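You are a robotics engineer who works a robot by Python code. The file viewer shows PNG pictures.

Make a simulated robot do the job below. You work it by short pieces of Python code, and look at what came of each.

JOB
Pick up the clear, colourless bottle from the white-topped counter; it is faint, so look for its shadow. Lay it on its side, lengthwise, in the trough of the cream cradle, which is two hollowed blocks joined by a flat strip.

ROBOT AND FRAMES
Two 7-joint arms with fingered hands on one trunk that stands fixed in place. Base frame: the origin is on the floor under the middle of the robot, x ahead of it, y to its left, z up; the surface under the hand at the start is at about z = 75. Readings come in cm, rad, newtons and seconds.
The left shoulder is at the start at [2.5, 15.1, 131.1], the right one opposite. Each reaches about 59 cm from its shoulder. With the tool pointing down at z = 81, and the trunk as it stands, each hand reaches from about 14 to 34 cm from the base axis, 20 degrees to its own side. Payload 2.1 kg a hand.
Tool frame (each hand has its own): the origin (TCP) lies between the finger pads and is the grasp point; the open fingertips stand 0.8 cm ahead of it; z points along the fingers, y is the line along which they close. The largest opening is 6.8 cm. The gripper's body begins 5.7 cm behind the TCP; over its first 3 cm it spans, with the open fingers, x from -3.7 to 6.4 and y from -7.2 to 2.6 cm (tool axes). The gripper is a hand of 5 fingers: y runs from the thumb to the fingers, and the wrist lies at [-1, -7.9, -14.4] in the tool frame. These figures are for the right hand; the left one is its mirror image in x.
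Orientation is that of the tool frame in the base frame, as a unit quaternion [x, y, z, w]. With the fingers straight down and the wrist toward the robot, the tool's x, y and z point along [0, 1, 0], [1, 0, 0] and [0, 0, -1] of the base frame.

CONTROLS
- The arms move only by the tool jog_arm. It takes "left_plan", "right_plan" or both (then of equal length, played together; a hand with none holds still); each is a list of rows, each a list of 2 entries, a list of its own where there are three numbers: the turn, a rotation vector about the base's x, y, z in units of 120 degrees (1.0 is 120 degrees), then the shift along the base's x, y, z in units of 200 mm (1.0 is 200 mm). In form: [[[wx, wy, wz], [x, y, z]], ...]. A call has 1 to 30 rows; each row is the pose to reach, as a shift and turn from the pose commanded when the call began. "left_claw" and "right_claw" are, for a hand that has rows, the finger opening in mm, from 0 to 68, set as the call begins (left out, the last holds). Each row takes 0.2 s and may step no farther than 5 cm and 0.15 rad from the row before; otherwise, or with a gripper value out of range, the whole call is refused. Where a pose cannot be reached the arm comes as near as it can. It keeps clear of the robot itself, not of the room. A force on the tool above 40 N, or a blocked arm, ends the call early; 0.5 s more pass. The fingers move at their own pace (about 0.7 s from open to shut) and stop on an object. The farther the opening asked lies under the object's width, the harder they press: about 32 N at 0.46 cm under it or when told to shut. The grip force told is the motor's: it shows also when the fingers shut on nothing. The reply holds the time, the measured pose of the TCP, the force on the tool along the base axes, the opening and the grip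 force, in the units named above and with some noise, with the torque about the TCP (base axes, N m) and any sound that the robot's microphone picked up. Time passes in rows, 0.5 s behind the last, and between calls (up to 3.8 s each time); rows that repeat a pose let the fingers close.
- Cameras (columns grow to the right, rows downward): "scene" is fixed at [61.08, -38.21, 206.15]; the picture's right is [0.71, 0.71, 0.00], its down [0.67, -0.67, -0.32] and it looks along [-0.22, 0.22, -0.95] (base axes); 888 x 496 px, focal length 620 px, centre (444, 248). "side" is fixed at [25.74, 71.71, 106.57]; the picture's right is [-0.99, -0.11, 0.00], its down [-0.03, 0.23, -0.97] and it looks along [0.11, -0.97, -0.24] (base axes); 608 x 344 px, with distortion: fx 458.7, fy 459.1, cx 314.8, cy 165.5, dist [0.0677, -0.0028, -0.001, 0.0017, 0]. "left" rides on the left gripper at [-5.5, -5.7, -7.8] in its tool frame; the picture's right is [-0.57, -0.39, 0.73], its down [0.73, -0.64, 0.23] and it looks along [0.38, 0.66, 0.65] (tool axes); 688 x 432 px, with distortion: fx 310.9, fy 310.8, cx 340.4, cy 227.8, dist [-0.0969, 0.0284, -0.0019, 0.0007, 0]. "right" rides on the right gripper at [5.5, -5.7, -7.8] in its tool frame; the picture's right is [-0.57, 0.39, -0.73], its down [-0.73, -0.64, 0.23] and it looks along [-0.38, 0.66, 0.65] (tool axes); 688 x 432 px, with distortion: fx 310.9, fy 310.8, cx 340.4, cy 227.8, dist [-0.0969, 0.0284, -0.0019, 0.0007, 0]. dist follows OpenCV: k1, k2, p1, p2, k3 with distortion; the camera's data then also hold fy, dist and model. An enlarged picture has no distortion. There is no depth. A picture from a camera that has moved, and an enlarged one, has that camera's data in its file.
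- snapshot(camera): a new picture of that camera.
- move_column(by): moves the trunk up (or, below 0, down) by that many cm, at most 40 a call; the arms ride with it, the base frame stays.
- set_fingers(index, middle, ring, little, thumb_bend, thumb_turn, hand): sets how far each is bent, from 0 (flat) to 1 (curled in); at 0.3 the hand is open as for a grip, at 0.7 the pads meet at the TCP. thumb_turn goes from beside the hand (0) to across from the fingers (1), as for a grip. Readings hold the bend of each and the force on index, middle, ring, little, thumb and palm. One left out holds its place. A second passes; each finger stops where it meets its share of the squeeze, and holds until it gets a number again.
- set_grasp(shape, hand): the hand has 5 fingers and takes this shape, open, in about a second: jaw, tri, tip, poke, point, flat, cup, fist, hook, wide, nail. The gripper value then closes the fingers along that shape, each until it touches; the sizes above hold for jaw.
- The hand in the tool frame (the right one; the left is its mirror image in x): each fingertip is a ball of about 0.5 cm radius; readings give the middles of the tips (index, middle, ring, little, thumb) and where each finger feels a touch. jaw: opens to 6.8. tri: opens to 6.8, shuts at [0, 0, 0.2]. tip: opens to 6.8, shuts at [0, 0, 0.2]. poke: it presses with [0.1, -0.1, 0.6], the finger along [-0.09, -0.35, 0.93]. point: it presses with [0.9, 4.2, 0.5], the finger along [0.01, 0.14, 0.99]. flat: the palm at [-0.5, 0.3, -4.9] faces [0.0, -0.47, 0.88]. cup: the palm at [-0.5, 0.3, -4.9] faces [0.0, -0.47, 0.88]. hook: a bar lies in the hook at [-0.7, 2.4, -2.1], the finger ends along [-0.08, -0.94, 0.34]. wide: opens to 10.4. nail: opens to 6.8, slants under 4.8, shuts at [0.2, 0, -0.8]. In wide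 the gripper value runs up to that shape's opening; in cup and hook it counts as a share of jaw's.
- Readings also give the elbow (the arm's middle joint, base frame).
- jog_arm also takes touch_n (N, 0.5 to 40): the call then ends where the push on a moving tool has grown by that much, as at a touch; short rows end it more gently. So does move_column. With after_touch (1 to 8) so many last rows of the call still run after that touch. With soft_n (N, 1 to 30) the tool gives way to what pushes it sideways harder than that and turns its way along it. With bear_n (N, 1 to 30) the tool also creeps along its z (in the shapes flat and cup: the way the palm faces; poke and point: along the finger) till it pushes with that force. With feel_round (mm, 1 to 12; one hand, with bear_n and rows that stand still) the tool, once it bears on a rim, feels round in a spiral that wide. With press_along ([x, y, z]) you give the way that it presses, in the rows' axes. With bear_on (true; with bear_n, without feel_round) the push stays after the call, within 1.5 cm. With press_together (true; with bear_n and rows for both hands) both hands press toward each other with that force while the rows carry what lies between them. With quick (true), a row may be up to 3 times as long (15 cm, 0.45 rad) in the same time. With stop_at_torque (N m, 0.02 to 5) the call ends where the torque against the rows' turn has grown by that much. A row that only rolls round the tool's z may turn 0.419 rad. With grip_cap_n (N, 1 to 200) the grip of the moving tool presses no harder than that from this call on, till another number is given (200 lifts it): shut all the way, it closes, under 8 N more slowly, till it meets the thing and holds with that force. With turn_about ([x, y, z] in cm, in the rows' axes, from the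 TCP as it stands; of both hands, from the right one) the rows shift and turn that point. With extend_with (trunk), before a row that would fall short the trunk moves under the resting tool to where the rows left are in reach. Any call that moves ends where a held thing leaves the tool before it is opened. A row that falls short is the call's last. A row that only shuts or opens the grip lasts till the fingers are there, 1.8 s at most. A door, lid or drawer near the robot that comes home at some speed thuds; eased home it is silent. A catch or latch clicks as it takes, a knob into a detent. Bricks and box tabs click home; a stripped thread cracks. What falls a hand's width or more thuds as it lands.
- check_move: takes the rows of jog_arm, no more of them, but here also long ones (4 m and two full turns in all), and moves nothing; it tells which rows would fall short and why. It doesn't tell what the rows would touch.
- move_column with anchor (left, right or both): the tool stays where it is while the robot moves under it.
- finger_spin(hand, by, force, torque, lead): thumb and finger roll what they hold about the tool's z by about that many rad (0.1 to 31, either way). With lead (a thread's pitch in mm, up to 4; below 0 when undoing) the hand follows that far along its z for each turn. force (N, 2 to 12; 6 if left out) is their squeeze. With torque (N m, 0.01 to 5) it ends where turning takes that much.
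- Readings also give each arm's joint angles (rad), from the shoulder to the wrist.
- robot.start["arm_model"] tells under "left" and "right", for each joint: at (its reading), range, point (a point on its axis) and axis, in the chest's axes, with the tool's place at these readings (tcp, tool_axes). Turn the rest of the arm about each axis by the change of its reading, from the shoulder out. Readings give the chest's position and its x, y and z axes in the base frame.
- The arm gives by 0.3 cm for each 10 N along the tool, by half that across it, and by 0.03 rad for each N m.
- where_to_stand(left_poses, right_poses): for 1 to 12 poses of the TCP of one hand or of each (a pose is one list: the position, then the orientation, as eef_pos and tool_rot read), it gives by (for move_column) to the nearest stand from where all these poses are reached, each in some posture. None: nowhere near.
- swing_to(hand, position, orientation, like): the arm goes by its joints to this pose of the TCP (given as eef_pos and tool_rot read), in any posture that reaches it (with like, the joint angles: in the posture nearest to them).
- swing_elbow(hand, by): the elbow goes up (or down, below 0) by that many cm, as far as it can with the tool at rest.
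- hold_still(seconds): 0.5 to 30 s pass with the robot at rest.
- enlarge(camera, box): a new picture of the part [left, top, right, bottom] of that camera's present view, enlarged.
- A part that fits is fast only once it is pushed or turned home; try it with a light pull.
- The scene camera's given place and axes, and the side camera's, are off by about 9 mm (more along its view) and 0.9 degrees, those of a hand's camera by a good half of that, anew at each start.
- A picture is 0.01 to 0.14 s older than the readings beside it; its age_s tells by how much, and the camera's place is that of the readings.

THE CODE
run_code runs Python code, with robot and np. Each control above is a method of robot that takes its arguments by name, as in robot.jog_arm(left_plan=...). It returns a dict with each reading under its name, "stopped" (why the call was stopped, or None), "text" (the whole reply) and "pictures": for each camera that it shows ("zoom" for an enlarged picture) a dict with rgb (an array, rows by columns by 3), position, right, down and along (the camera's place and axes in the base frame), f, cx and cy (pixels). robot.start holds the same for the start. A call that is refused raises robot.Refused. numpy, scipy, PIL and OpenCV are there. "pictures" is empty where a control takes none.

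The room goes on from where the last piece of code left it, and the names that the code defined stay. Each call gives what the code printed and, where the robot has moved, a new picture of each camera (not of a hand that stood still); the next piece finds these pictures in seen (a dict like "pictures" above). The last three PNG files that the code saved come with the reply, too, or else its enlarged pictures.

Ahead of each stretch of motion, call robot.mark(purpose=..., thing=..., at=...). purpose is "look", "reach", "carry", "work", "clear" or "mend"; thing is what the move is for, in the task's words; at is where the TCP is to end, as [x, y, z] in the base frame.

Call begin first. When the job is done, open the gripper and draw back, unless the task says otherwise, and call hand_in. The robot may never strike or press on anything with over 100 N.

Request:
begin()

```text
The code runs in /workdir/runs/start0.
t: 0.0
left_eef_pos: [29.35, 5.95, 107.61]
left_tool_rot: [0.707, 0.707, 0.0, -0.001]
left_force: [-0.8, 0.8, 0.0]
left_moment: [0.01, -0.01, 0.0]
left_grip_width: 6.78
left_gripper_force: 0.1
left_shape: jaw
left_bend: [0.3, 0.3, 0.3, 0.3, 0.3, 0.97]
left_finger forces: [0.1, 0.0, 0.1, 0.0, 0.0, 0.1]
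left_fingertips: [[-0.49, 3.78, 0.23], [0.76, 3.94, 0.26], [1.82, 3.94, -0.05], [2.81, 3.7, -1.31], [0.07, -3.94, 0.12]]
left_joint angles: [0.141, 0.066, -0.459, 2.276, -0.176, -1.768, 0.396]
left_elbow: [7.27, 15.16, 109.71]
right_eef_pos: [24.65, -20.94, 107.43]
right_tool_rot: [0.706, 0.708, -0.001, -0.001]
right_force: [0.3, 0.2, 0.7]
right_moment: [0.0, 0.02, -0.03]
right_grip_width: 6.78
right_gripper_force: 0.0
right_shape: jaw
right_bend: [0.3, 0.3, 0.3, 0.3, 0.3, 0.97]
right_finger forces: [0.1, 0.0, 0.1, 0.0, 0.0, 0.0]
right_fingertips: [[0.4, 3.77, 0.16], [-0.67, 3.89, 0.28], [-1.82, 3.92, 0.04], [-2.78, 3.67, -1.18], [-0.01, -3.84, 0.14]]
right_joint angles: [-0.339, 0.712, 0.161, 2.503, 0.504, -1.429, 0.473]
right_elbow: [-1.07, -29.73, 114.98]
trunk travel left (down, up): [-55.0, 35.3]
chest position: [0.8, -0.13, 131.07]
chest axes: [[0.9997, 0.0, -0.024], [0.0, 1.0, 0.0011], [0.024, -0.0011, 0.9997]]
at 0 s; pictures: scene, right, left, side
```

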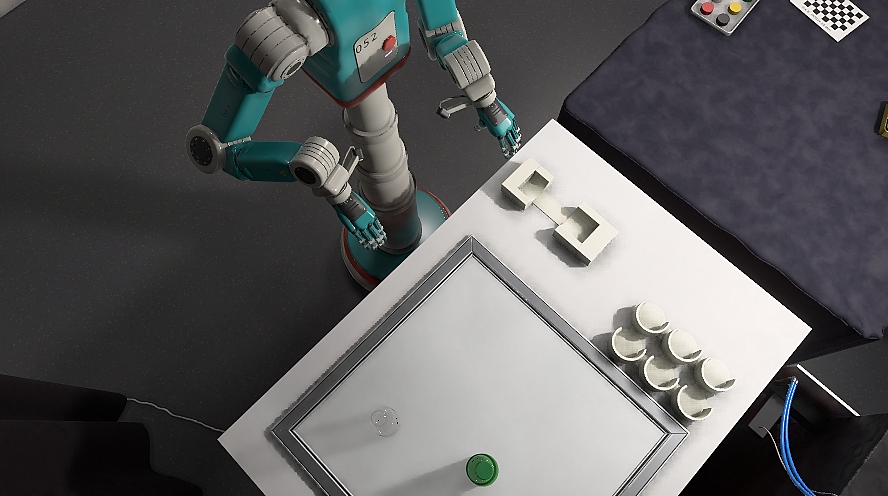

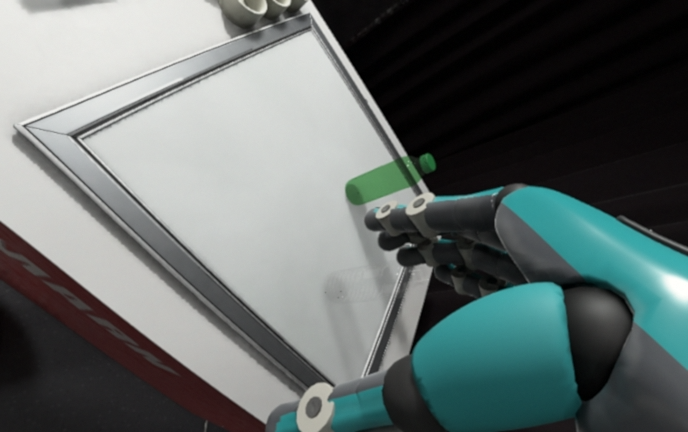

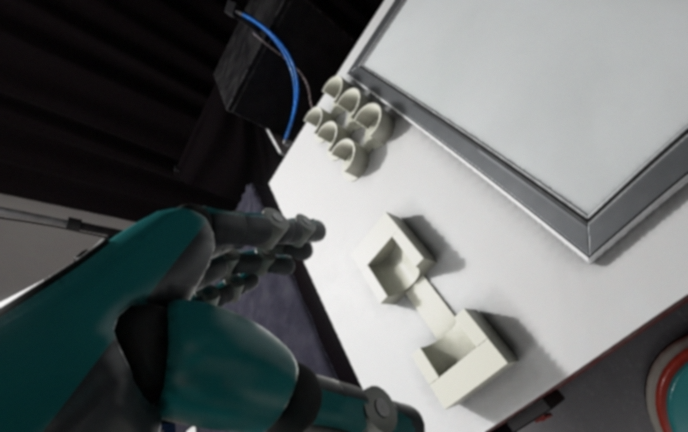

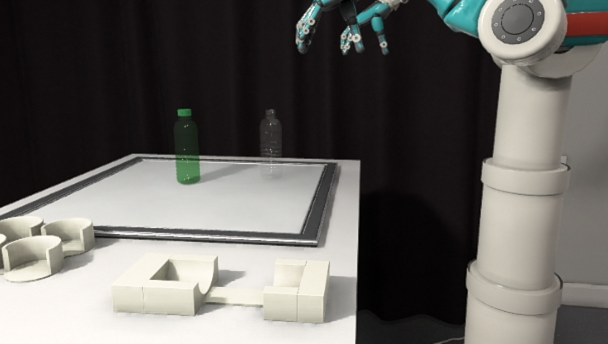

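```python
from PIL import Image
import pickle
S=robot.start
print(S.keys())
for k,p in S['pictures'].items():
    print(k,{a:(b if a!='rgb' else b.shape) for a,b in p.items()})
print(S['arm_model'])
z1=robot.enlarge(camera='scene',box=[340,385,430,460])
z2=robot.enlarge(camera='scene',box=[480,145,640,280])
z3=robot.enlarge(camera='side',box=[220,95,320,195])
```

```text
dict_keys(['stopped', 'text', 't', 'left_eef_pos', 'left_tool_rot', 'left_force', 'left_moment', 'left_grip_width', 'left_gripper_force', 'left_shape', 'left_bend', 'left_finger forces', 'left_fingertips', 'left_joint angles', 'left_elbow', 'right_eef_pos', 'right_tool_rot', 'right_force', 'right_moment', 'right_grip_width', 'right_gripper_force', 'right_shape', 'right_bend', 'right_finger forces', 'right_fingertips', 'right_joint angles', 'right_elbow', 'trunk travel left (down, up)', 'chest position', 'chest axes', 'pictures', 'arm_model'])
scene {'position': array([ 61.08, -38.21, 206.15]), 'right': array([0.7074, 0.7069, 0.    ]), 'down': array([ 0.6704, -0.6709, -0.3169]), 'along': array([-0.224 ,  0.2241, -0.9485]), 'f': 620.0, 'cx': 444.0, 'cy': 248.0, 'age_s': 0.061, 'rgb': (496, 888, 3)}
right {'position': array([ 19.14, -15.39, 115.26]), 'right': array([ 0.391 , -0.5664,  0.7255]), 'down': array([-0.6391, -0.7343, -0.2288]), 'along': array([ 0.6624, -0.3743, -0.6491]), 'f': 310.9, 'cx': 340.4, 'cy': 227.8, 'fy': 310.8, 'dist': array([-0.0969,  0.0284, -0.0019,  0.0007,  0.    ]), 'model': 'radial', 'age_s': 0.048, 'rgb': (432, 688, 3)}
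left {'position': array([ 23.67,   0.41, 115.37]), 'right': array([-0.3871, -0.5666, -0.7273]), 'down': array([-0.6416,  0.732 , -0.2288]), 'along': array([ 0.6621,  0.3782, -0.6469]), 'f': 310.9, 'cx': 340.4, 'cy': 227.8, 'fy': 310.8, 'dist': array([-0.0969,  0.0284, -0.0019,  0.0007,  0.    ]), 'model': 'radial', 'age_s': 0.046, 'rgb': (432, 688, 3)}
side {'position': array([ 25.74,  71.71, 106.57]), 'right': array([-0.9941, -0.1084,  0.    ]), 'down': array([-0.0256,  0.2344, -0.9718]), 'along': array([ 0.1053, -0.9661, -0.2358]), 'f': 458.7, 'cx': 314.8, 'cy': 165.5, 'fy': 459.1, 'dist': array([ 0.0677, -0.0028, -0.001 ,  0.0017,  0.    ]), 'model': 'radial', 'age_s': 0.065, 'rgb': (344, 608, 3)}
{'left': {'at': [0.1405, 0.06597, -0.45867, 2.27573, -0.17628, -1.76732, 0.39689], 'range': [[-1.15192, 2.96706], [-0.40143, 2.56563], [-2.56563, 2.56563], [0.03491, 2.51327], [-2.86234, 2.86234], [-2.00713, 2.00713], [-3.00197, 3.00197]], 'point': [[1.73, 9.32, 0.01], [1.73, 15.23, 0.0], [2.66, 15.66, -6.47], [7.09, 15.53, -21.32], [12.61, 12.49, -18.45], [20.66, 7.3, -8.64], [24.08, 7.29, -12.95]], 'axis': [[0.0, -1.0, 0.0011], [0.9898, 0.0001, 0.1421], [-0.1418, -0.0648, 0.9878], [-0.4299, -0.8948, -0.1204], [-0.5872, 0.3784, -0.7156], [-0.3029, -0.9225, -0.2392], [-0.6215, 0.0009, 0.7834]], 'slides': [False, False, False, False, False, False, False], 'tcp': [28.94, 6.29, -22.82], 'tool_axes': [[0.0001, 1.0, -0.0012], [0.9997, 0.0, 0.0249], [0.0249, -0.0012, -0.9997]]}, 'right': {'at': [-0.33929, 0.71209, 0.16005, 2.5028, 0.50492, -1.4296, 0.47368], 'range': [[-1.15192, 2.96706], [-0.40143, 2.56563], [-2.56563, 2.56563], [0.03491, 2.51327], [-2.86234, 2.86234], [-2.00713, 2.00713], [-3.00197, 3.00197]], 'point': [[1.73, -9.02, 0.03], [1.73, -14.94, 0.04], [0.08, -19.22, -4.64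], [-1.3, -29.53, -16.13], [5.31, -27.84, -14.85], [15.96, -21.63, -8.87], [19.38, -21.64, -13.17]], 'axis': [[0.0, -1.0, 0.0011], [-0.9437, 0.0004, 0.3309], [-0.2505, -0.6542, -0.7136], [0.0631, -0.7466, 0.6623], [0.7772, 0.4531, 0.4367], [0.3581, -0.8891, 0.2852], [0.6217, -0.0008, -0.7832]], 'slides': [False, False, False, False, False, False, False], 'tcp': [24.24, -20.66, -23.05], 'tool_axes': [[-0.001, 1.0, -0.0018], [0.9997, 0.001, 0.0252], [0.0252, -0.0018, -0.9997]]}}
at 0 s; pictures: 002_zoom.png, 003_zoom.png, 004_zoom.png
```

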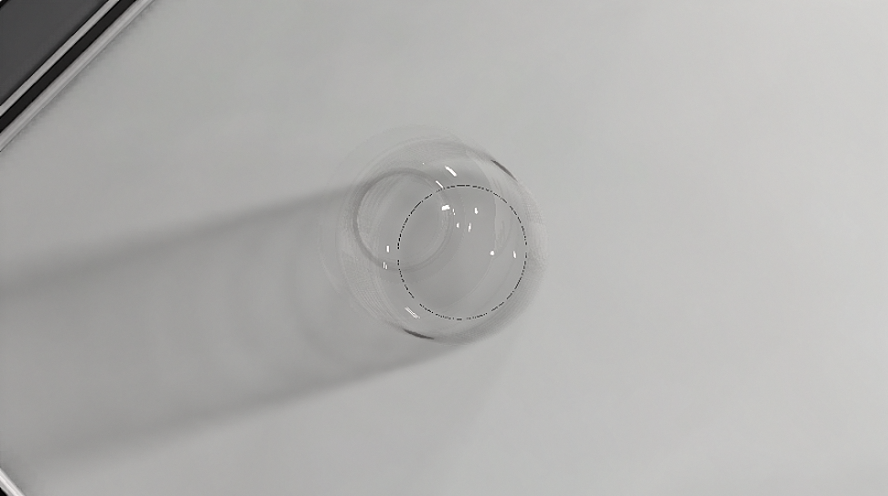

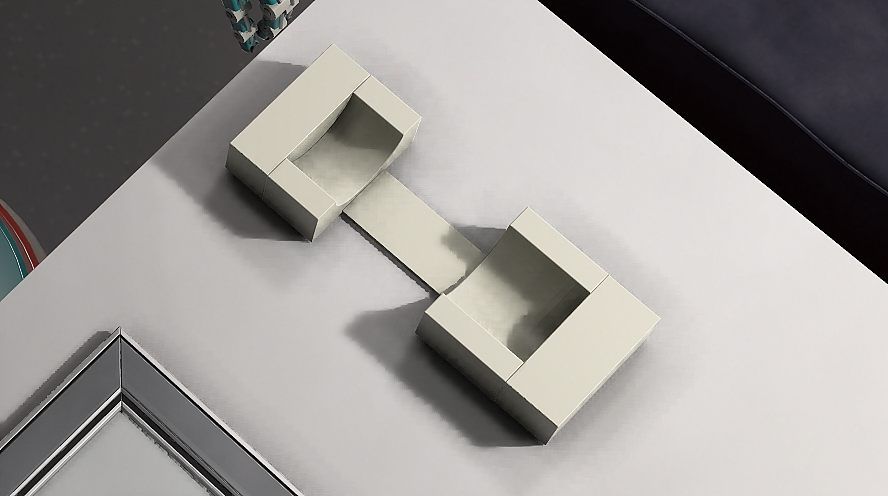

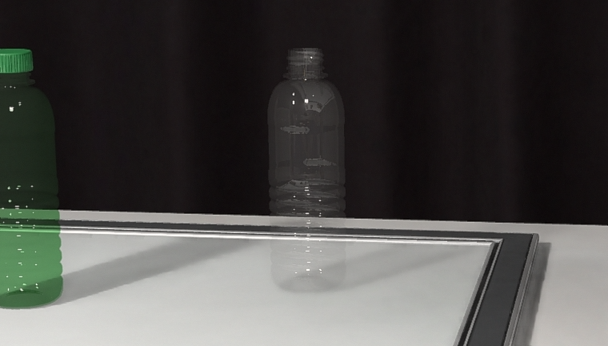

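```python
z4=robot.enlarge(camera='side',box=[95,225,345,335])
z5=robot.enlarge(camera='right',box=[300,230,450,340])
z6=robot.enlarge(camera='left',box=[330,190,540,420])
for z in (z1,z2,z3,z4,z5,z6):
    p=z['pictures']['zoom']; print({a:(b if a!='rgb' else b.shape) for a,b in p.items()})
```

```text
{'position': array([ 61.08, -38.21, 206.15]), 'right': array([0.7074, 0.7069, 0.    ]), 'down': array([ 0.6704, -0.6709, -0.3169]), 'along': array([-0.224 ,  0.2241, -0.9485]), 'f': 4100.2, 'cx': 834.2, 'cy': -906.0, 'age_s': 0.061, 'rgb': (496, 888, 3)}
{'position': array([ 61.08, -38.21, 206.15]), 'right': array([0.7074, 0.7069, 0.    ]), 'down': array([ 0.6704, -0.6709, -0.3169]), 'along': array([-0.224 ,  0.2241, -0.9485]), 'f': 2277.9, 'cx': 17.8, 'cy': 378.4, 'age_s': 0.061, 'rgb': (496, 888, 3)}
{'position': array([ 25.74,  71.71, 106.57]), 'right': array([-0.9941, -0.1084,  0.    ]), 'down': array([-0.0256,  0.2344, -0.9718]), 'along': array([ 0.1053, -0.9661, -0.2358]), 'f': 1589.7, 'cx': 458.8, 'cy': 243.3, 'age_s': 0.065, 'rgb': (346, 608, 3)}
{'position': array([ 25.74,  71.71, 106.57]), 'right': array([-0.9941, -0.1084,  0.    ]), 'down': array([-0.0256,  0.2344, -0.9718]), 'along': array([ 0.1053, -0.9661, -0.2358]), 'f': 1129.1, 'cx': 533.7, 'cy': -93.5, 'age_s': 0.065, 'rgb': (346, 608, 3)}
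{'position': array([ 19.14, -15.39, 115.26]), 'right': array([ 0.391 , -0.5664,  0.7255]), 'down': array([-0.6391, -0.7343, -0.2288]), 'along': array([ 0.6624, -0.3743, -0.6491]), 'f': 1190.8, 'cx': 207.7, 'cy': -8.5, 'age_s': 0.048, 'rgb': (433, 688, 3)}
{'position': array([ 23.67,   0.41, 115.37]), 'right': array([-0.3871, -0.5666, -0.7273]), 'down': array([-0.6416,  0.732 , -0.2288]), 'along': array([ 0.6621,  0.3782, -0.6469]), 'f': 548.5, 'cx': 165.1, 'cy': 68.8, 'age_s': 0.046, 'rgb': (433, 688, 3)}
at 0 s; pictures: 005_zoom.png, 006_zoom.png, 007_zoom.png
```

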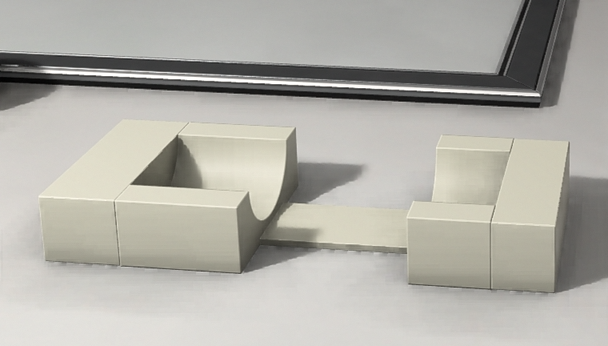

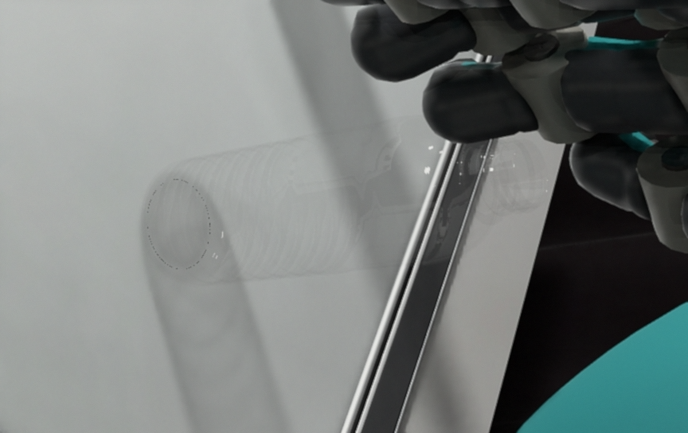

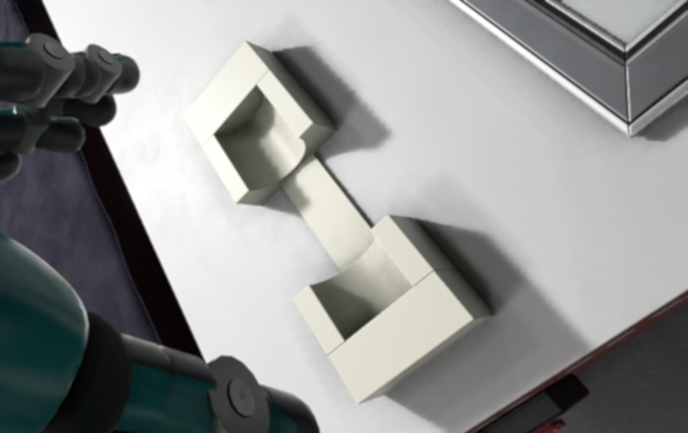

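```python
import cv2
from scipy.spatial.transform import Rotation as Rot
def ray(p,u,v):
    if 'dist' in p and p.get('dist') is not None:
        K=np.array([[p['f'],0,p['cx']],[0,p.get('fy',p['f']),p['cy']],[0,0,1]])
        x,y=cv2.undistortPoints(np.array([[[u,v]]],float),K,np.array(p['dist']))[0,0]
    else:
        x=(u-p['cx'])/p['f'];y=(v-p['cy'])/p['f']
    d=x*np.array(p['right'])+y*np.array(p['down'])+np.array(p['along'])
    return np.array(p['position'],float),d/np.linalg.norm(d)
def proj(p,X):
    d=np.array(X,float)-p['position']
    c=np.array([d@p['right'],d@p['down'],d@p['along']])
    if p.get('dist') is not None:
        K=np.array([[p['f'],0,p['cx']],[0,p.get('fy',p['f']),p['cy']],[0,0,1]])
        return cv2.projectPoints(c[None],np.zeros(3),np.zeros(3),K,np.array(p['dist']))[0][0,0]
    return np.array([p['cx']+p['f']*c[0]/c[2],p['cy']+p['f']*c[1]/c[2]])
def tri(obs):
    A=np.zeros((3,3));b=np.zeros(3);R=[]
    for p,u,v in obs:
        o,d=ray(p,u,v);M=np.eye(3)-np.outer(d,d);A+=M;b+=M@o;R.append((o,M))
    X=np.linalg.solve(A,b)
    return X,[round(float(np.linalg.norm(M@(X-o))),2) for o,M in R]
def onz(p,u,v,z):
    o,d=ray(p,u,v);return o+d*(z-o[2])/d[2]
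P=lambda z:z['pictures']['zoom']
np.set_printoptions(precision=2,suppress=True)
C={'A1':((333,43),(555,227),(357,403)),'A2':((229,146),(569,141),(474,318)),'A3':((318,221),(441,136),(388,214)),'A4':((421,118),(407,217),(294,298)),
'B1':((528,207),(238,208),(235,203)),'B2':((425,313),(296,127),(314,123)),'B3':((558,427),(124,120),(246,41)),'B4':((660,319),(39,197),(185,116)),
'Ail':((353,93),(495,205),(343,341)),'Air':((286,158),(510,151),(413,286)),'Bil':((590,294),(130,185),(215,136)),'Bir':((524,362),(178,135),(257,86))}
for k,(a,b,c) in C.items():
    print(k,*tri([(P(z2),*a),(P(z4),*b),(P(z6),*c)]), tri([(P(z2),*a),(P(z6),*c)])[0], tri([(P(z4),*b),(P(z6),*c)])[0])
print('foot',tri([(P(z1),462,252),(P(z3),308,280),(P(z5),179,223)]))
print('foot',tri([(P(z1),462,252),(P(z5),179,223)]))
print('mouth',tri([(P(z1),404,219),(P(z3),305,50)]))
print('cradle bottom', tri([(P(z2),312,241),(P(z6),407,217)]), tri([(P(z2),545,444),(P(z6),268,52)]))
print('table corner', tri([(P(z2),119,327),(P(z4),541,95),(P(z6),631,124)]))
```

```text
A1 [29.25 22.05 78.38] [0.6, 0.86, 0.94] [28.75 22.46 77.54] [29.27 22.6  78.6 ]
A2 [29.36 12.39 78.24] [0.56, 0.83, 0.98] [28.8  13.3  75.68] [29.34 12.9  78.51]
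A3 [36.74 12.6  78.2 ] [0.58, 0.83, 0.81] [36.4  13.   76.95] [36.77 13.1  78.42]
A4 [36.59 22.15 78.41] [0.66, 0.84, 0.86] [36.2  22.4  77.75] [36.61 22.73 78.64]
B1 [45.24 22.36 78.48] [0.75, 0.73, 0.7] [44.89 22.34 78.25] [45.27 22.95 78.72]
B2 [45.36 12.7  78.31] [0.59, 0.78, 0.69] [45.1  12.89 77.52] [45.38 13.17 78.51]
B3 [55.79 12.9  78.38] [0.67, 0.69, 0.48] [55.47 12.85 78.13] [55.9  13.33 78.53]
B4 [55.64 22.43 78.46] [0.75, 0.75, 0.55] [55.28 22.32 78.28] [55.72 22.93 78.65]
Ail [32.46 20.44 78.44] [0.67, 0.83, 0.93] [32.02 20.83 77.56] [32.47 21.05 78.69]
Air [32.5  14.22 78.33] [0.56, 0.85, 0.89] [32.06 14.82 76.7 ] [32.51 14.72 78.55]
Bil [51.58 20.74 78.41] [0.75, 0.82, 0.7] [51.26 20.79 77.93] [51.59 21.29 78.65]
Bir [51.67 14.61 78.38] [0.7, 0.78, 0.61] [51.37 14.64 77.93] [51.73 15.11 78.57]
foot (array([ 48.89, -42.48,  75.77]), [0.6, 0.77, 0.92])
foot (array([ 48.34, -42.37,  76.44]), [0.6, 0.6])
mouth (array([ 48.97, -41.86,  93.05]), [0.38, 0.38])
cradle bottom (array([36.44, 13.08, 73.65]), [0.52, 0.52]) (array([55.48, 12.96, 74.59]), [0.53, 0.53])
table corner (array([32.46, -0.56, 75.5 ]), [0.22, 0.65, 0.46])
at 0 s; pictures: none, as the robot has not moved
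```

```python
def Rz(d): return Rot.from_euler('z',d,degrees=True).as_matrix()
def Ry(d): return Rot.from_euler('y',d,degrees=True).as_matrix()
def Rx(d): return Rot.from_euler('x',d,degrees=True).as_matrix()
G0=np.array([[0,0,1],[0,-1,0],[1,0,0]],float).T   # x up, y right, z ahead
def pickR(yaw,a): return Rz(yaw)@Ry(a)@G0
N0=np.array([[-1,0,0],[0,1,0],[0,0,-1]],float).T  # neck toward the robot
F0=np.array([[1,0,0],[0,-1,0],[0,0,-1]],float).T  # neck away
def placeN(roll,a): return Rx(roll)@Ry(-a)@N0
def placeF(roll,a): return Rx(roll)@Ry(a)@F0
def pose(p,R): return [float(x) for x in p]+[float(x) for x in Rot.from_matrix(R).as_quat()]
def wts(ps):
    try:
        r=robot.where_to_stand(right_poses=ps); return r.get('by',r) if isinstance(r,dict) else r
    except robot.Refused as e: return str(e)
print(robot.where_to_stand(right_poses=[pose([48.7,-42.3,83.5],pickR(0,20))]))
for a in (0,15,30):
    print('a',a)
    print(' pick',[(y,wts([pose([48.7,-42.3,83.5],pickR(y,a))])) for y in (-30,-15,0,15,30)])
    print(' N',[(r,wts([pose([41,17.5,78.3],placeN(r,a))])) for r in (-15,0,15,30)])
    print(' F',[(r,wts([pose([41,17.5,78.3],placeF(r,a))])) for r in (0,15,30,45)])
```

```text
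{'stopped': None, 'text': 'by: -50.0', 'by': -50.0, 'pictures': {}}
a 0
 pick [(-30, -50.0), (-15, -50.0), (0, -50.0), (15, -50.0), (30, -50.0)]
 N [(-15, None), (0, None), (15, None), (30, -50.0)]
 F [(0, None), (15, None), (30, None), (45, None)]
a 15
 pick [(-30, -50.0), (-15, -50.0), (0, -50.0), (15, -50.0), (30, -50.0)]
 N [(-15, None), (0, -40.0), (15, -50.0), (30, -50.0)]
 F [(0, None), (15, None), (30, None), (45, None)]
a 30
 pick [(-30, -50.0), (-15, -50.0), (0, -40.0), (15, -40.0), (30, -40.0)]
 N [(-15, -40.0), (0, -40.0), (15, -50.0), (30, -50.0)]
 F [(0, None), (15, None), (30, None), (45, None)]
at 0 s; pictures: scene, side
```

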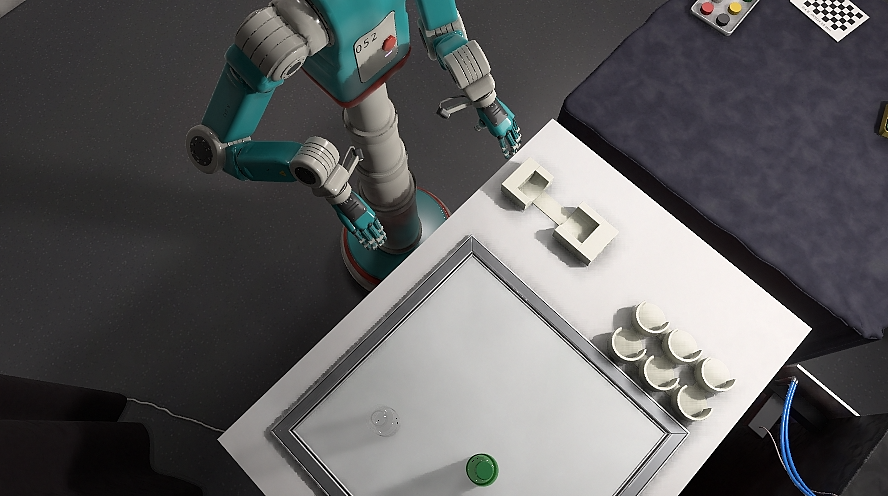

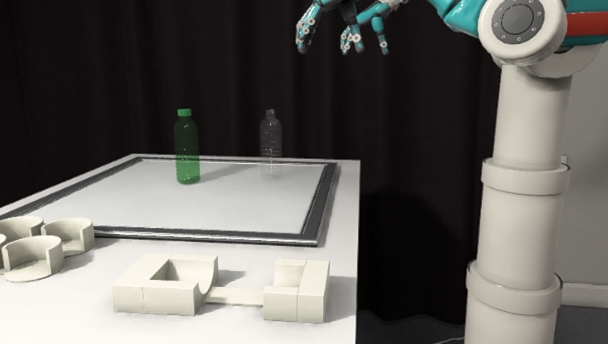

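```python
import time
t0=time.time()
Rw=Rz(29)@G0   # wrist-to-TCP along +x
W=np.array([-1,-7.9,-14.4])
print(Rw@W)
for z in (130,110,100,90,80,70):
    row=[]
    for x in (40,42,44,46,48,50,53,56,60):
        p=np.array([x,-15.1,z])-Rw@W
        row.append(wts([pose(p,Rw)]))
    print(z,row,round(time.time()-t0))
```

```text
[-16.42  -0.07  -1.  ]
130 [0.0, 0.0, None, None, None, None, None, None, None] 1
110 [-20.0, -20.0, -20.0, None, None, None, None, None, None] 2
100 [-30.0, -30.0, -40.0, None, None, None, None, None, None] 3
90 [-40.0, -50.0, -50.0, -50.0, None, None, None, None, None] 4
80 [-50.0, -50.0, -50.0, -50.0, -50.0, None, None, None, None] 5
70 [-50.0, -50.0, -50.0, -50.0, None, None, None, None, None] 6
at 0 s; pictures: scene, side
```

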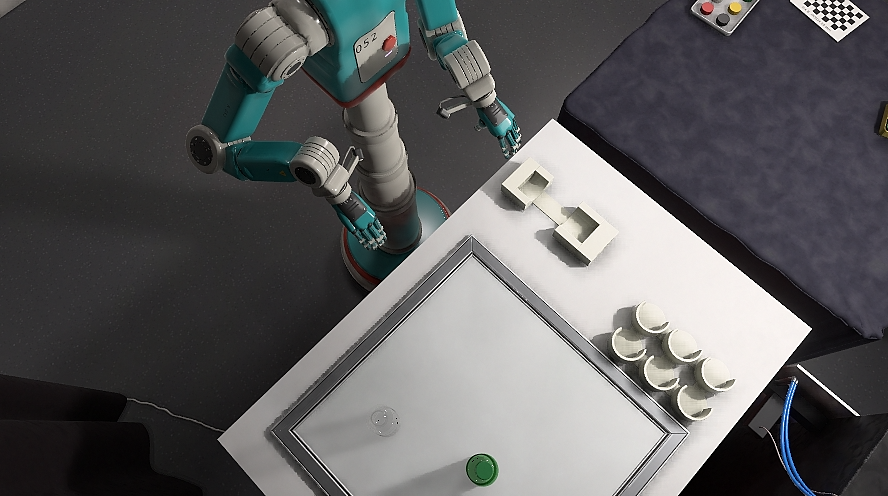

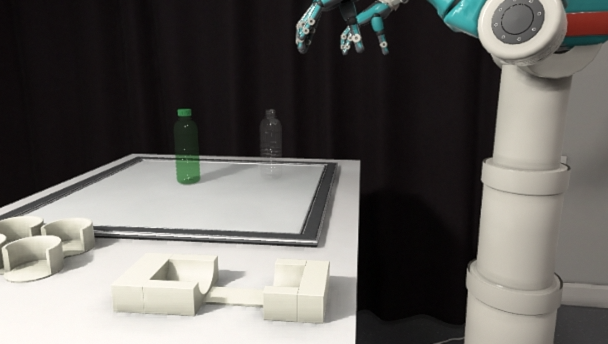

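```python
AM=S['arm_model']
def fk(side,q,cp,cA):
    m=AM[side]; R=np.eye(3); t=np.zeros(3); pts=[]
    for i in range(7):
        a=np.array(m['axis'][i]); a=a/np.linalg.norm(a); p=np.array(m['point'][i])
        pts.append(R@p+t)
        Ri=Rot.from_rotvec(a*(q[i]-m['at'][i])).as_matrix()
        t=t+R@(p-Ri@p); R=R@Ri
    tcp=R@np.array(m['tcp'])+t; T=R@np.array(m['tool_axes']).T
    A=np.array(cA).T
    return cp+A@tcp, A@T, [cp+A@p for p in pts]
cp0=np.array(S['chest position']);cA0=np.array(S['chest axes'])
p,T,pts=fk('right',S['right_joint angles'],cp0,cA0);print(p,T,np.array(pts))
print(np.linalg.norm(pts[3]-pts[1]),np.linalg.norm(pts[5]-pts[3]),T.T@(pts[5]-p))
for e in (0.035,0.1,0.2,0.3,0.4,0.5,0.7,1.0):
    q=list(S['right_joint angles']);q[3]=e;_,_,pts=fk('right',q,cp0,cA0);print(e,np.linalg.norm(pts[5]-pts[1]))
def bound(z,y=-15.1):
    out={}
    for x in np.arange(36,53,0.5):
        b=wts([pose(np.array([x,y,z])-Rw@W,Rw)])
        out[b]=x
        if b is None: break
    return out
for z in (131,111,101,96,91,86,81,76):
    print(z,bound(z))
```

```text
[ 24.51 -20.79 107.45] [[-0.  1.  0.]
 [ 1.  0. -0.]
 [-0.  0. -1.]] [[  2.53  -9.15 131.05]
 [  2.53 -15.07 131.05]
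 [  0.77 -19.34 126.41]
 [ -0.88 -29.64 114.94]
 [  5.76 -27.96 116.07]
 [ 16.54 -21.76 121.81]
 [ 19.87 -21.77 117.44]]
21.988848918088664 20.322641108983635 [ -0.99  -7.92 -14.38]
0.035 42.088663614565675
0.1 42.20734318970972
0.2 42.30298923223256
0.3 42.29306381359615
0.4 42.17759133326379
0.5 41.95686125889075
0.7 41.20210686847034
1.0 39.302895955173845
131 {0.0: np.float64(42.5), None: np.float64(43.0)}
111 {-20.0: np.float64(44.0), None: np.float64(44.5)}
101 {-20.0: np.float64(36.5), -30.0: np.float64(45.0), None: np.float64(45.5)}
96 {-30.0: np.float64(38.5), -40.0: np.float64(46.0), None: np.float64(46.5)}
91 {-30.0: np.float64(37.5), -40.0: np.float64(43.0), -50.0: np.float64(47.0), None: np.float64(47.5)}
86 {-40.0: np.float64(40.0), -50.0: np.float64(48.0), None: np.float64(48.5)}
81 {-40.0: np.float64(39.0), -50.0: np.float64(48.5), None: np.float64(49.0)}
76 {-40.0: np.float64(37.0), -50.0: np.float64(48.0), None: np.float64(48.5)}
at 0 s; pictures: scene, side
```

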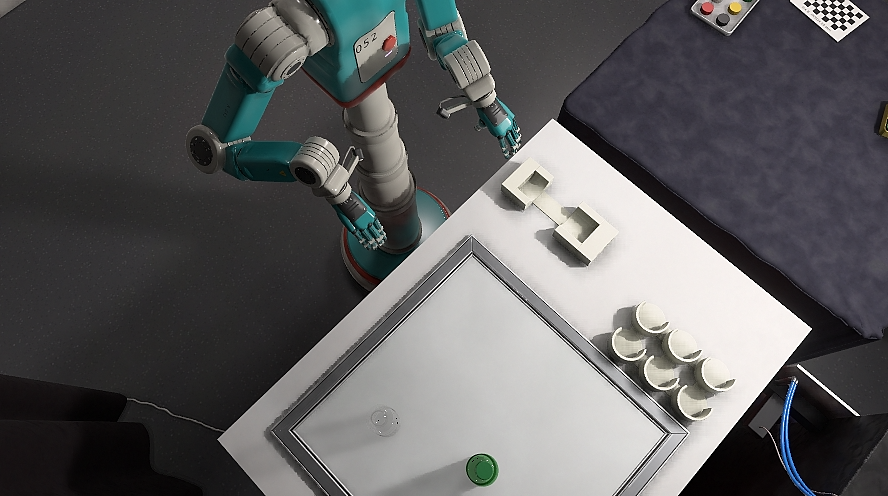

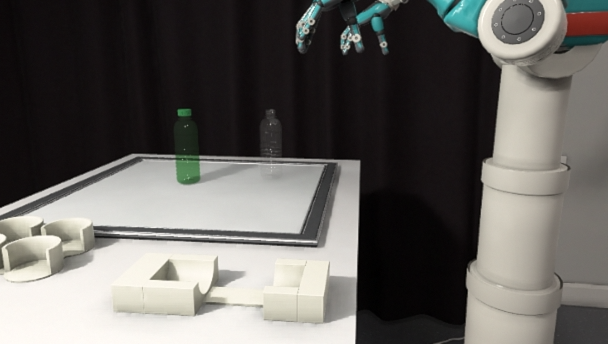

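```python
z7=robot.enlarge(camera='side',box=[285,0,400,65])
z8=robot.enlarge(camera='scene',box=[320,185,430,260])
z9=robot.enlarge(camera='scene',box=[450,90,570,170])
from PIL import ImageDraw
def tips(r,side):
    R=Rot.from_quat(r[side+'_tool_rot']).as_matrix()
    return np.array(r[side+'_eef_pos'])+np.array(r[side+'_fingertips'])@R.T
def overlay(p,pts,name,sc=1.5,col='red',lines=()):
    im=Image.fromarray(np.asarray(p['rgb']).astype(np.uint8)); im=im.resize((int(im.width*sc),int(im.height*sc)),Image.LANCZOS)
    d=ImageDraw.Draw(im)
    for i,X in enumerate(pts):
        u,v=proj(p,X)*sc; d.ellipse([u-2,v-2,u+2,v+2],outline=col); d.text((u+3,v+3),str(i),fill='yellow')
    for L in lines:
        d.line([tuple(proj(p,X)*sc) for X in L],fill=col)
    im.save(name)
T_=list(tips(S,'right'))+list(tips(S,'left'))
print(np.array(T_))
overlay(P(z7),T_,'a.png',2);overlay(P(z8),T_,'b.png',1);overlay(P(z9),T_,'c.png',1)
```

```text
[[ 28.42 -20.53 107.26]
 [ 28.54 -21.6  107.14]
 [ 28.58 -22.75 107.38]
 [ 28.33 -23.71 108.6 ]
 [ 20.81 -20.96 107.3 ]
 [ 33.13   5.46 107.37]
 [ 33.29   6.71 107.35]
 [ 33.29   7.77 107.66]
 [ 33.05   8.76 108.92]
 [ 25.41   6.02 107.5 ]]
at 0 s; pictures: a.png, b.png, c.png
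```

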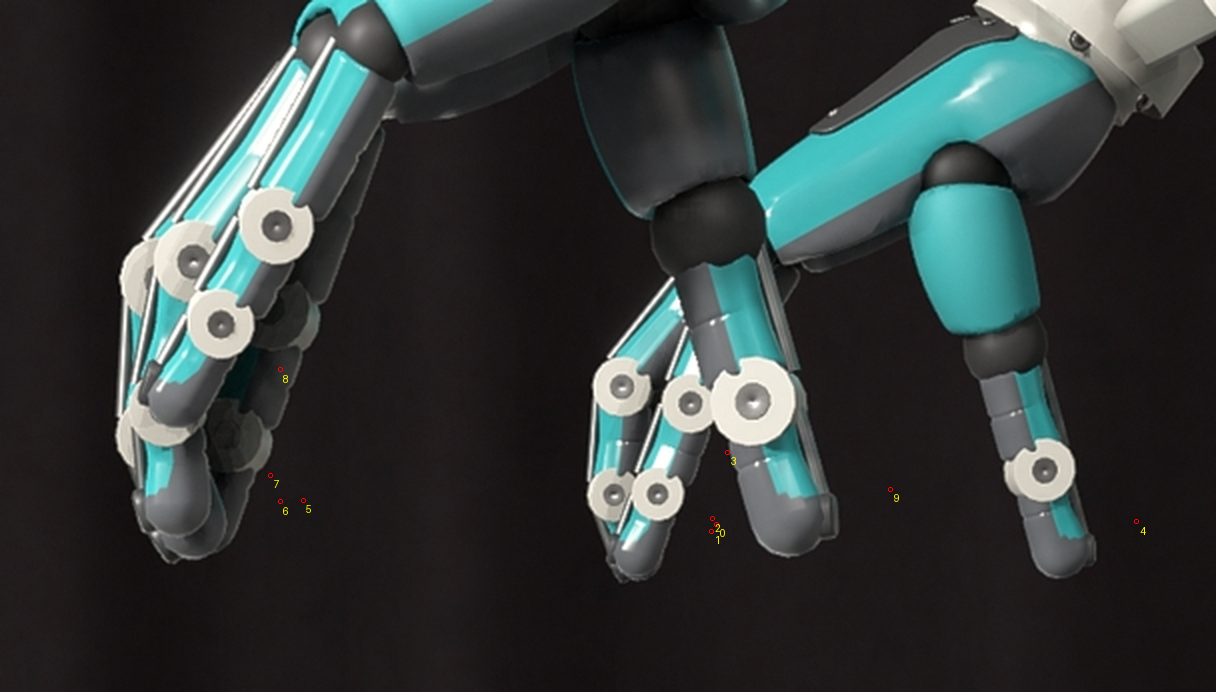

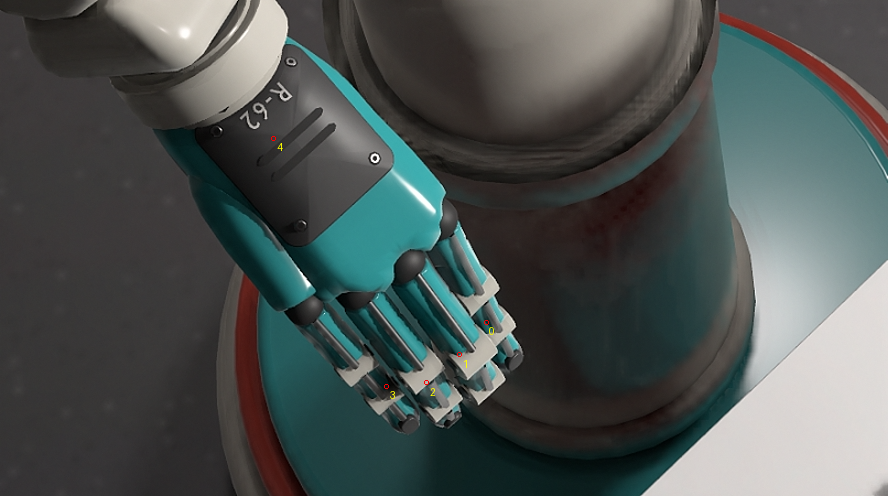

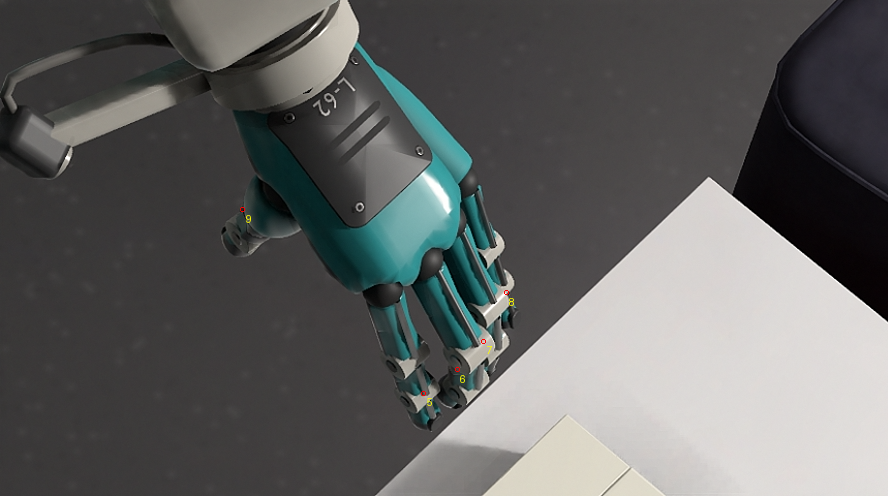

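```python
z10=robot.enlarge(camera='right',box=[0,60,160,190])
z11=robot.enlarge(camera='right',box=[320,130,460,230])
z12=robot.enlarge(camera='scene',box=[250,400,520,496])
```

```text
at 0 s; pictures: 286_zoom.png, 287_zoom.png, 288_zoom.png
```

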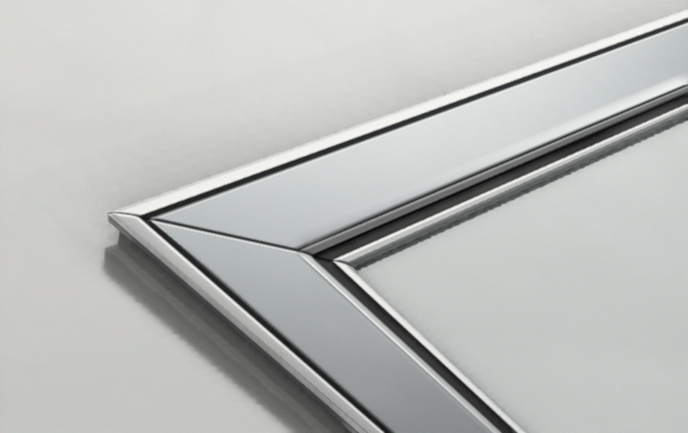

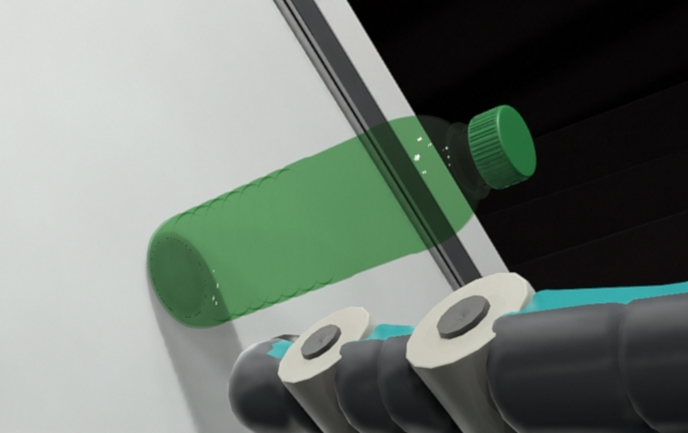

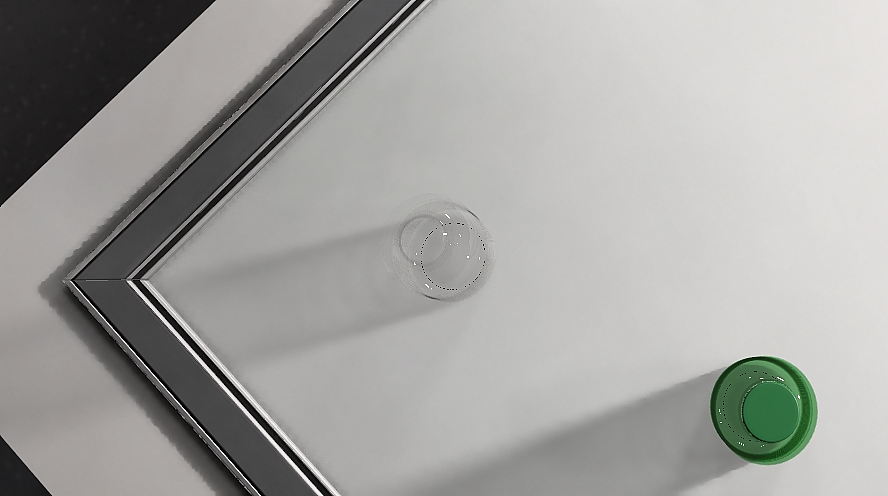

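```python
z13=robot.enlarge(camera='side',box=[110,95,260,195])
z14=robot.enlarge(camera='right',box=[230,0,350,70])
z15=robot.enlarge(camera='scene',box=[620,390,720,470])
```

```text
at 0 s; pictures: 289_zoom.png, 290_zoom.png, 291_zoom.png
```

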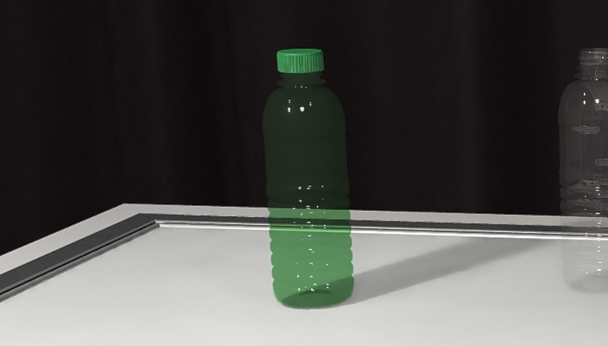

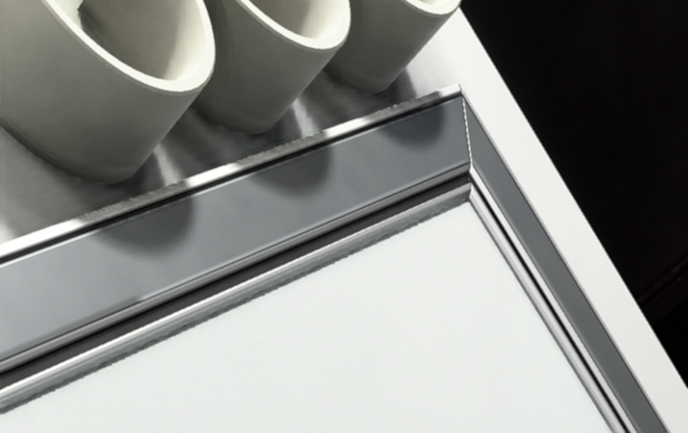

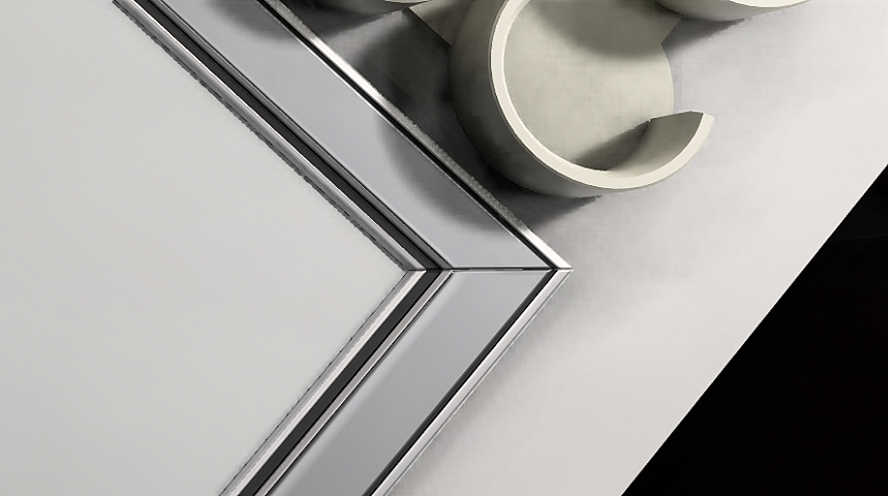

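```python
from scipy.optimize import least_squares
CAMS=['scene','side','left','right']
OBS=[]  # (cam, picture, name, u, v, sigma px)
for k,(a,b,c) in C.items():
    OBS+=[('scene',P(z2),k,*a,1.5),('side',P(z4),k,*b,1.5),('left',P(z6),k,*c,2)]
OBS+=[('scene',P(z1),'foot',462,252,1.5),('side',P(z3),'foot',308,281,3),('right',P(z5),'foot',179,223,1.5),
 ('scene',P(z1),'mouth',404,219,2),('side',P(z3),'mouth',305,50,1.5),
 ('scene',P(z2),'T1',119,327,1.5),('side',P(z4),'T1',541,95,2),('left',P(z6),'T1',631,124,2),('right',P(z10),'T1',108,214,2),
 ('scene',P(z12),'T2',64,281,1.5),('side',P(z3),'T2',538,234,2),
 ('scene',P(z15),'T3',572,268,2),('right',P(z14),'T3',460,85,2),
 ('scene',P(z12),'gcap',770,413,1.5),('side',P(z13),'gcap',300,52,1.5),('right',P(z11),'gcap',517,141,2),
 ('scene',P(z12),'gfoot',753,414,2.5),('right',P(z11),'gfoot',183,270,2),('side',P(z13),'gfoot',314,297,3),
 ('scene',P(z2),'A3b',312,241,2),('left',P(z6),'A3b',407,217,4),
 ('side',P(z4),'A4b',409,283,1.5),('side',P(z4),'A1b',554,292,1.5),('side',P(z4),'B1b',241,272,1.5),('side',P(z4),'B4b',46,261,1.5),('scene',P(z2),'B3b',545,444,2)]
KN={'t%d'%i:T_[i] for i in range(10)}
OBS+=[('side',P(z7),'t9',394,261,3),('side',P(z7),'t4',529,276,3),('side',P(z7),'t0',318.5,278,3),('side',P(z7),'t8',89,199,4),('side',P(z7),'t7',88.5,252.5,4),
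 ('scene',P(z8),'t0',508,357,5),('scene',P(z8),'t3',404,418,5),('scene',P(z8),'t2',445,414,6),('scene',P(z9),'t5',424,415,5),('scene',P(z9),'t9',239,240,5)]
def corr(p,x,hand=False):
    # x: rotation (deg) and shift (cm) in the camera's own axes
    A=np.array([p['right'],p['down'],p['along']]).T
    A2=A@Rot.from_rotvec(np.radians(x[:3])).as_matrix()
    q=dict(p);q['right'],q['down'],q['along']=A2.T;q['position']=np.array(p['position'])+A@x[3:6]
    return q
def solve(OBS,KN,extra=None):
    names=sorted({o[2] for o in OBS if o[2] not in KN})
    X0=[]
    for n in names:
        ob=[(o[1],o[3],o[4]) for o in OBS if o[2]==n]
        X0.append(tri(ob)[0] if len(ob)>1 else onz(*ob[0],75))
    def unpack(x):
        cx={c:x[6*i:6*i+6] for i,c in enumerate(CAMS)}
        pts=dict(zip(names,x[24:].reshape(-1,3)));pts.update(KN);return cx,pts
    def res(x):
        cx,pts=unpack(x);r=[]
        for c,p,n,u,v,s in OBS: r+=list((proj(corr(p,cx[c]),pts[n])-[u,v])/s)
        for c in CAMS:
            k=1 if c in('scene','side') else .55
            r+=list(cx[c]/(k*np.array([.55,.55,.55,.5,.5,.9])))
        top=[pts[k][2] for k in C]; r+=list((np.array(top)-np.mean(top))/.03)
        bs=['A3','A4','A1','B1','B4','B3']
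        for k in bs: r+=list((pts[k+'b'][:2]-pts[k][:2])/.03)
        bz=np.array([pts[k+'b'][2] for k in bs]); r+=list((bz-bz.mean())/.03)
        r+=[(pts['T1'][2]-pts['T2'][2])/.08,(pts['T1'][2]-pts['T3'][2])/.08,(pts['foot'][2]-pts['gfoot'][2])/.05]
        r+=list((pts['foot'][:2]-pts['mouth'][:2])/.05)+list((pts['gfoot'][:2]-pts['gcap'][:2])/.05)
        if extra: r+=extra(pts)
        return np.array(r)
    s=least_squares(res,np.r_[np.zeros(24),np.ravel(X0)],loss='soft_l1')
    cx,pts=unpack(s.x);print('rms',np.sqrt(np.mean(s.fun**2)))
    for i,o in enumerate(OBS):
        if np.abs(s.fun[2*i:2*i+2]).max()>2: print(' big',o[0],o[2],s.fun[2*i:2*i+2])
    return cx,pts
CX,PT=solve(OBS,KN)
print(CX)
for k,v in PT.items():
    if k not in KN: print(k,v)
```

```text
rms 0.6377361096393452
 big left T1 [0.06 4.93]
 big scene gfoot [ 1.3  -2.34]
 big right gfoot [0.16 3.24]
{'scene': array([ 0.25, -0.18,  0.65,  0.04, -0.2 , -1.4 ]), 'side': array([ 0.3 ,  0.39, -0.19,  0.91, -0.06,  0.12]), 'left': array([ 0.53,  0.19,  0.1 ,  0.21, -0.2 ,  0.12]), 'right': array([-0.07, -0.66,  0.09, -0.05, -0.09,  0.93])}
A1 [28.79 21.86 78.85]
A1b [28.79 21.86 75.28]
A2 [28.81 12.18 78.85]
A3 [36.15 12.31 78.85]
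A3b [36.15 12.31 75.28]
A4 [36.1  21.81 78.86]
A4b [36.09 21.81 75.27]
Ail [31.96 20.16 78.86]
Air [31.95 13.97 78.86]
B1 [44.72 21.85 78.86]
B1b [44.72 21.85 75.28]
B2 [44.74 12.25 78.86]
B3 [55.12 12.34 78.86]
B3b [55.12 12.34 75.28]
B4 [55.12 21.84 78.86]
B4b [55.12 21.84 75.27]
Bil [51.08 20.14 78.86]
Bir [51.07 14.05 78.86]
T1 [31.63 -0.55 76.24]
T2 [ 31.55 -60.06  76.25]
T3 [93.01 -0.62 76.26]
foot [ 47.73 -42.17  76.24]
gcap [ 67.24 -35.45  93.93]
gfoot [ 67.26 -35.45  76.25]
mouth [ 47.75 -42.17  93.58]
at 0 s; pictures: none, as the robot has not moved
```

```python
z16=robot.enlarge(camera='side',box=[170,245,290,320])
z17=robot.enlarge(camera='side',box=[245,103,297,183])
p16=corr(P(z16),CX['side']);p17=corr(P(z17),CX['side'])
arc=lambda x,zc,r:[[x,17.08+r*np.cos(t),zc-r*np.sin(t)] for t in np.linspace(0,np.pi,30)]
overlay(p16,[PT['B1'],PT['B2'],PT['A4'],[44.73,17.08,75.8]],'a.png',2,lines=[arc(44.73,78.86,3.07)])
overlay(p17,[PT['foot']+[0,0,h] for h in (0,4,8,10,12,13,14,15,16,17.35)],'b.png',3,lines=[[PT['foot']+[s*2.8,s*.55,0],PT['foot']+[s*2.8,s*.55,17.35]] for s in (-1,1)])
```

```text
at 0 s; pictures: a.png, b.png
```

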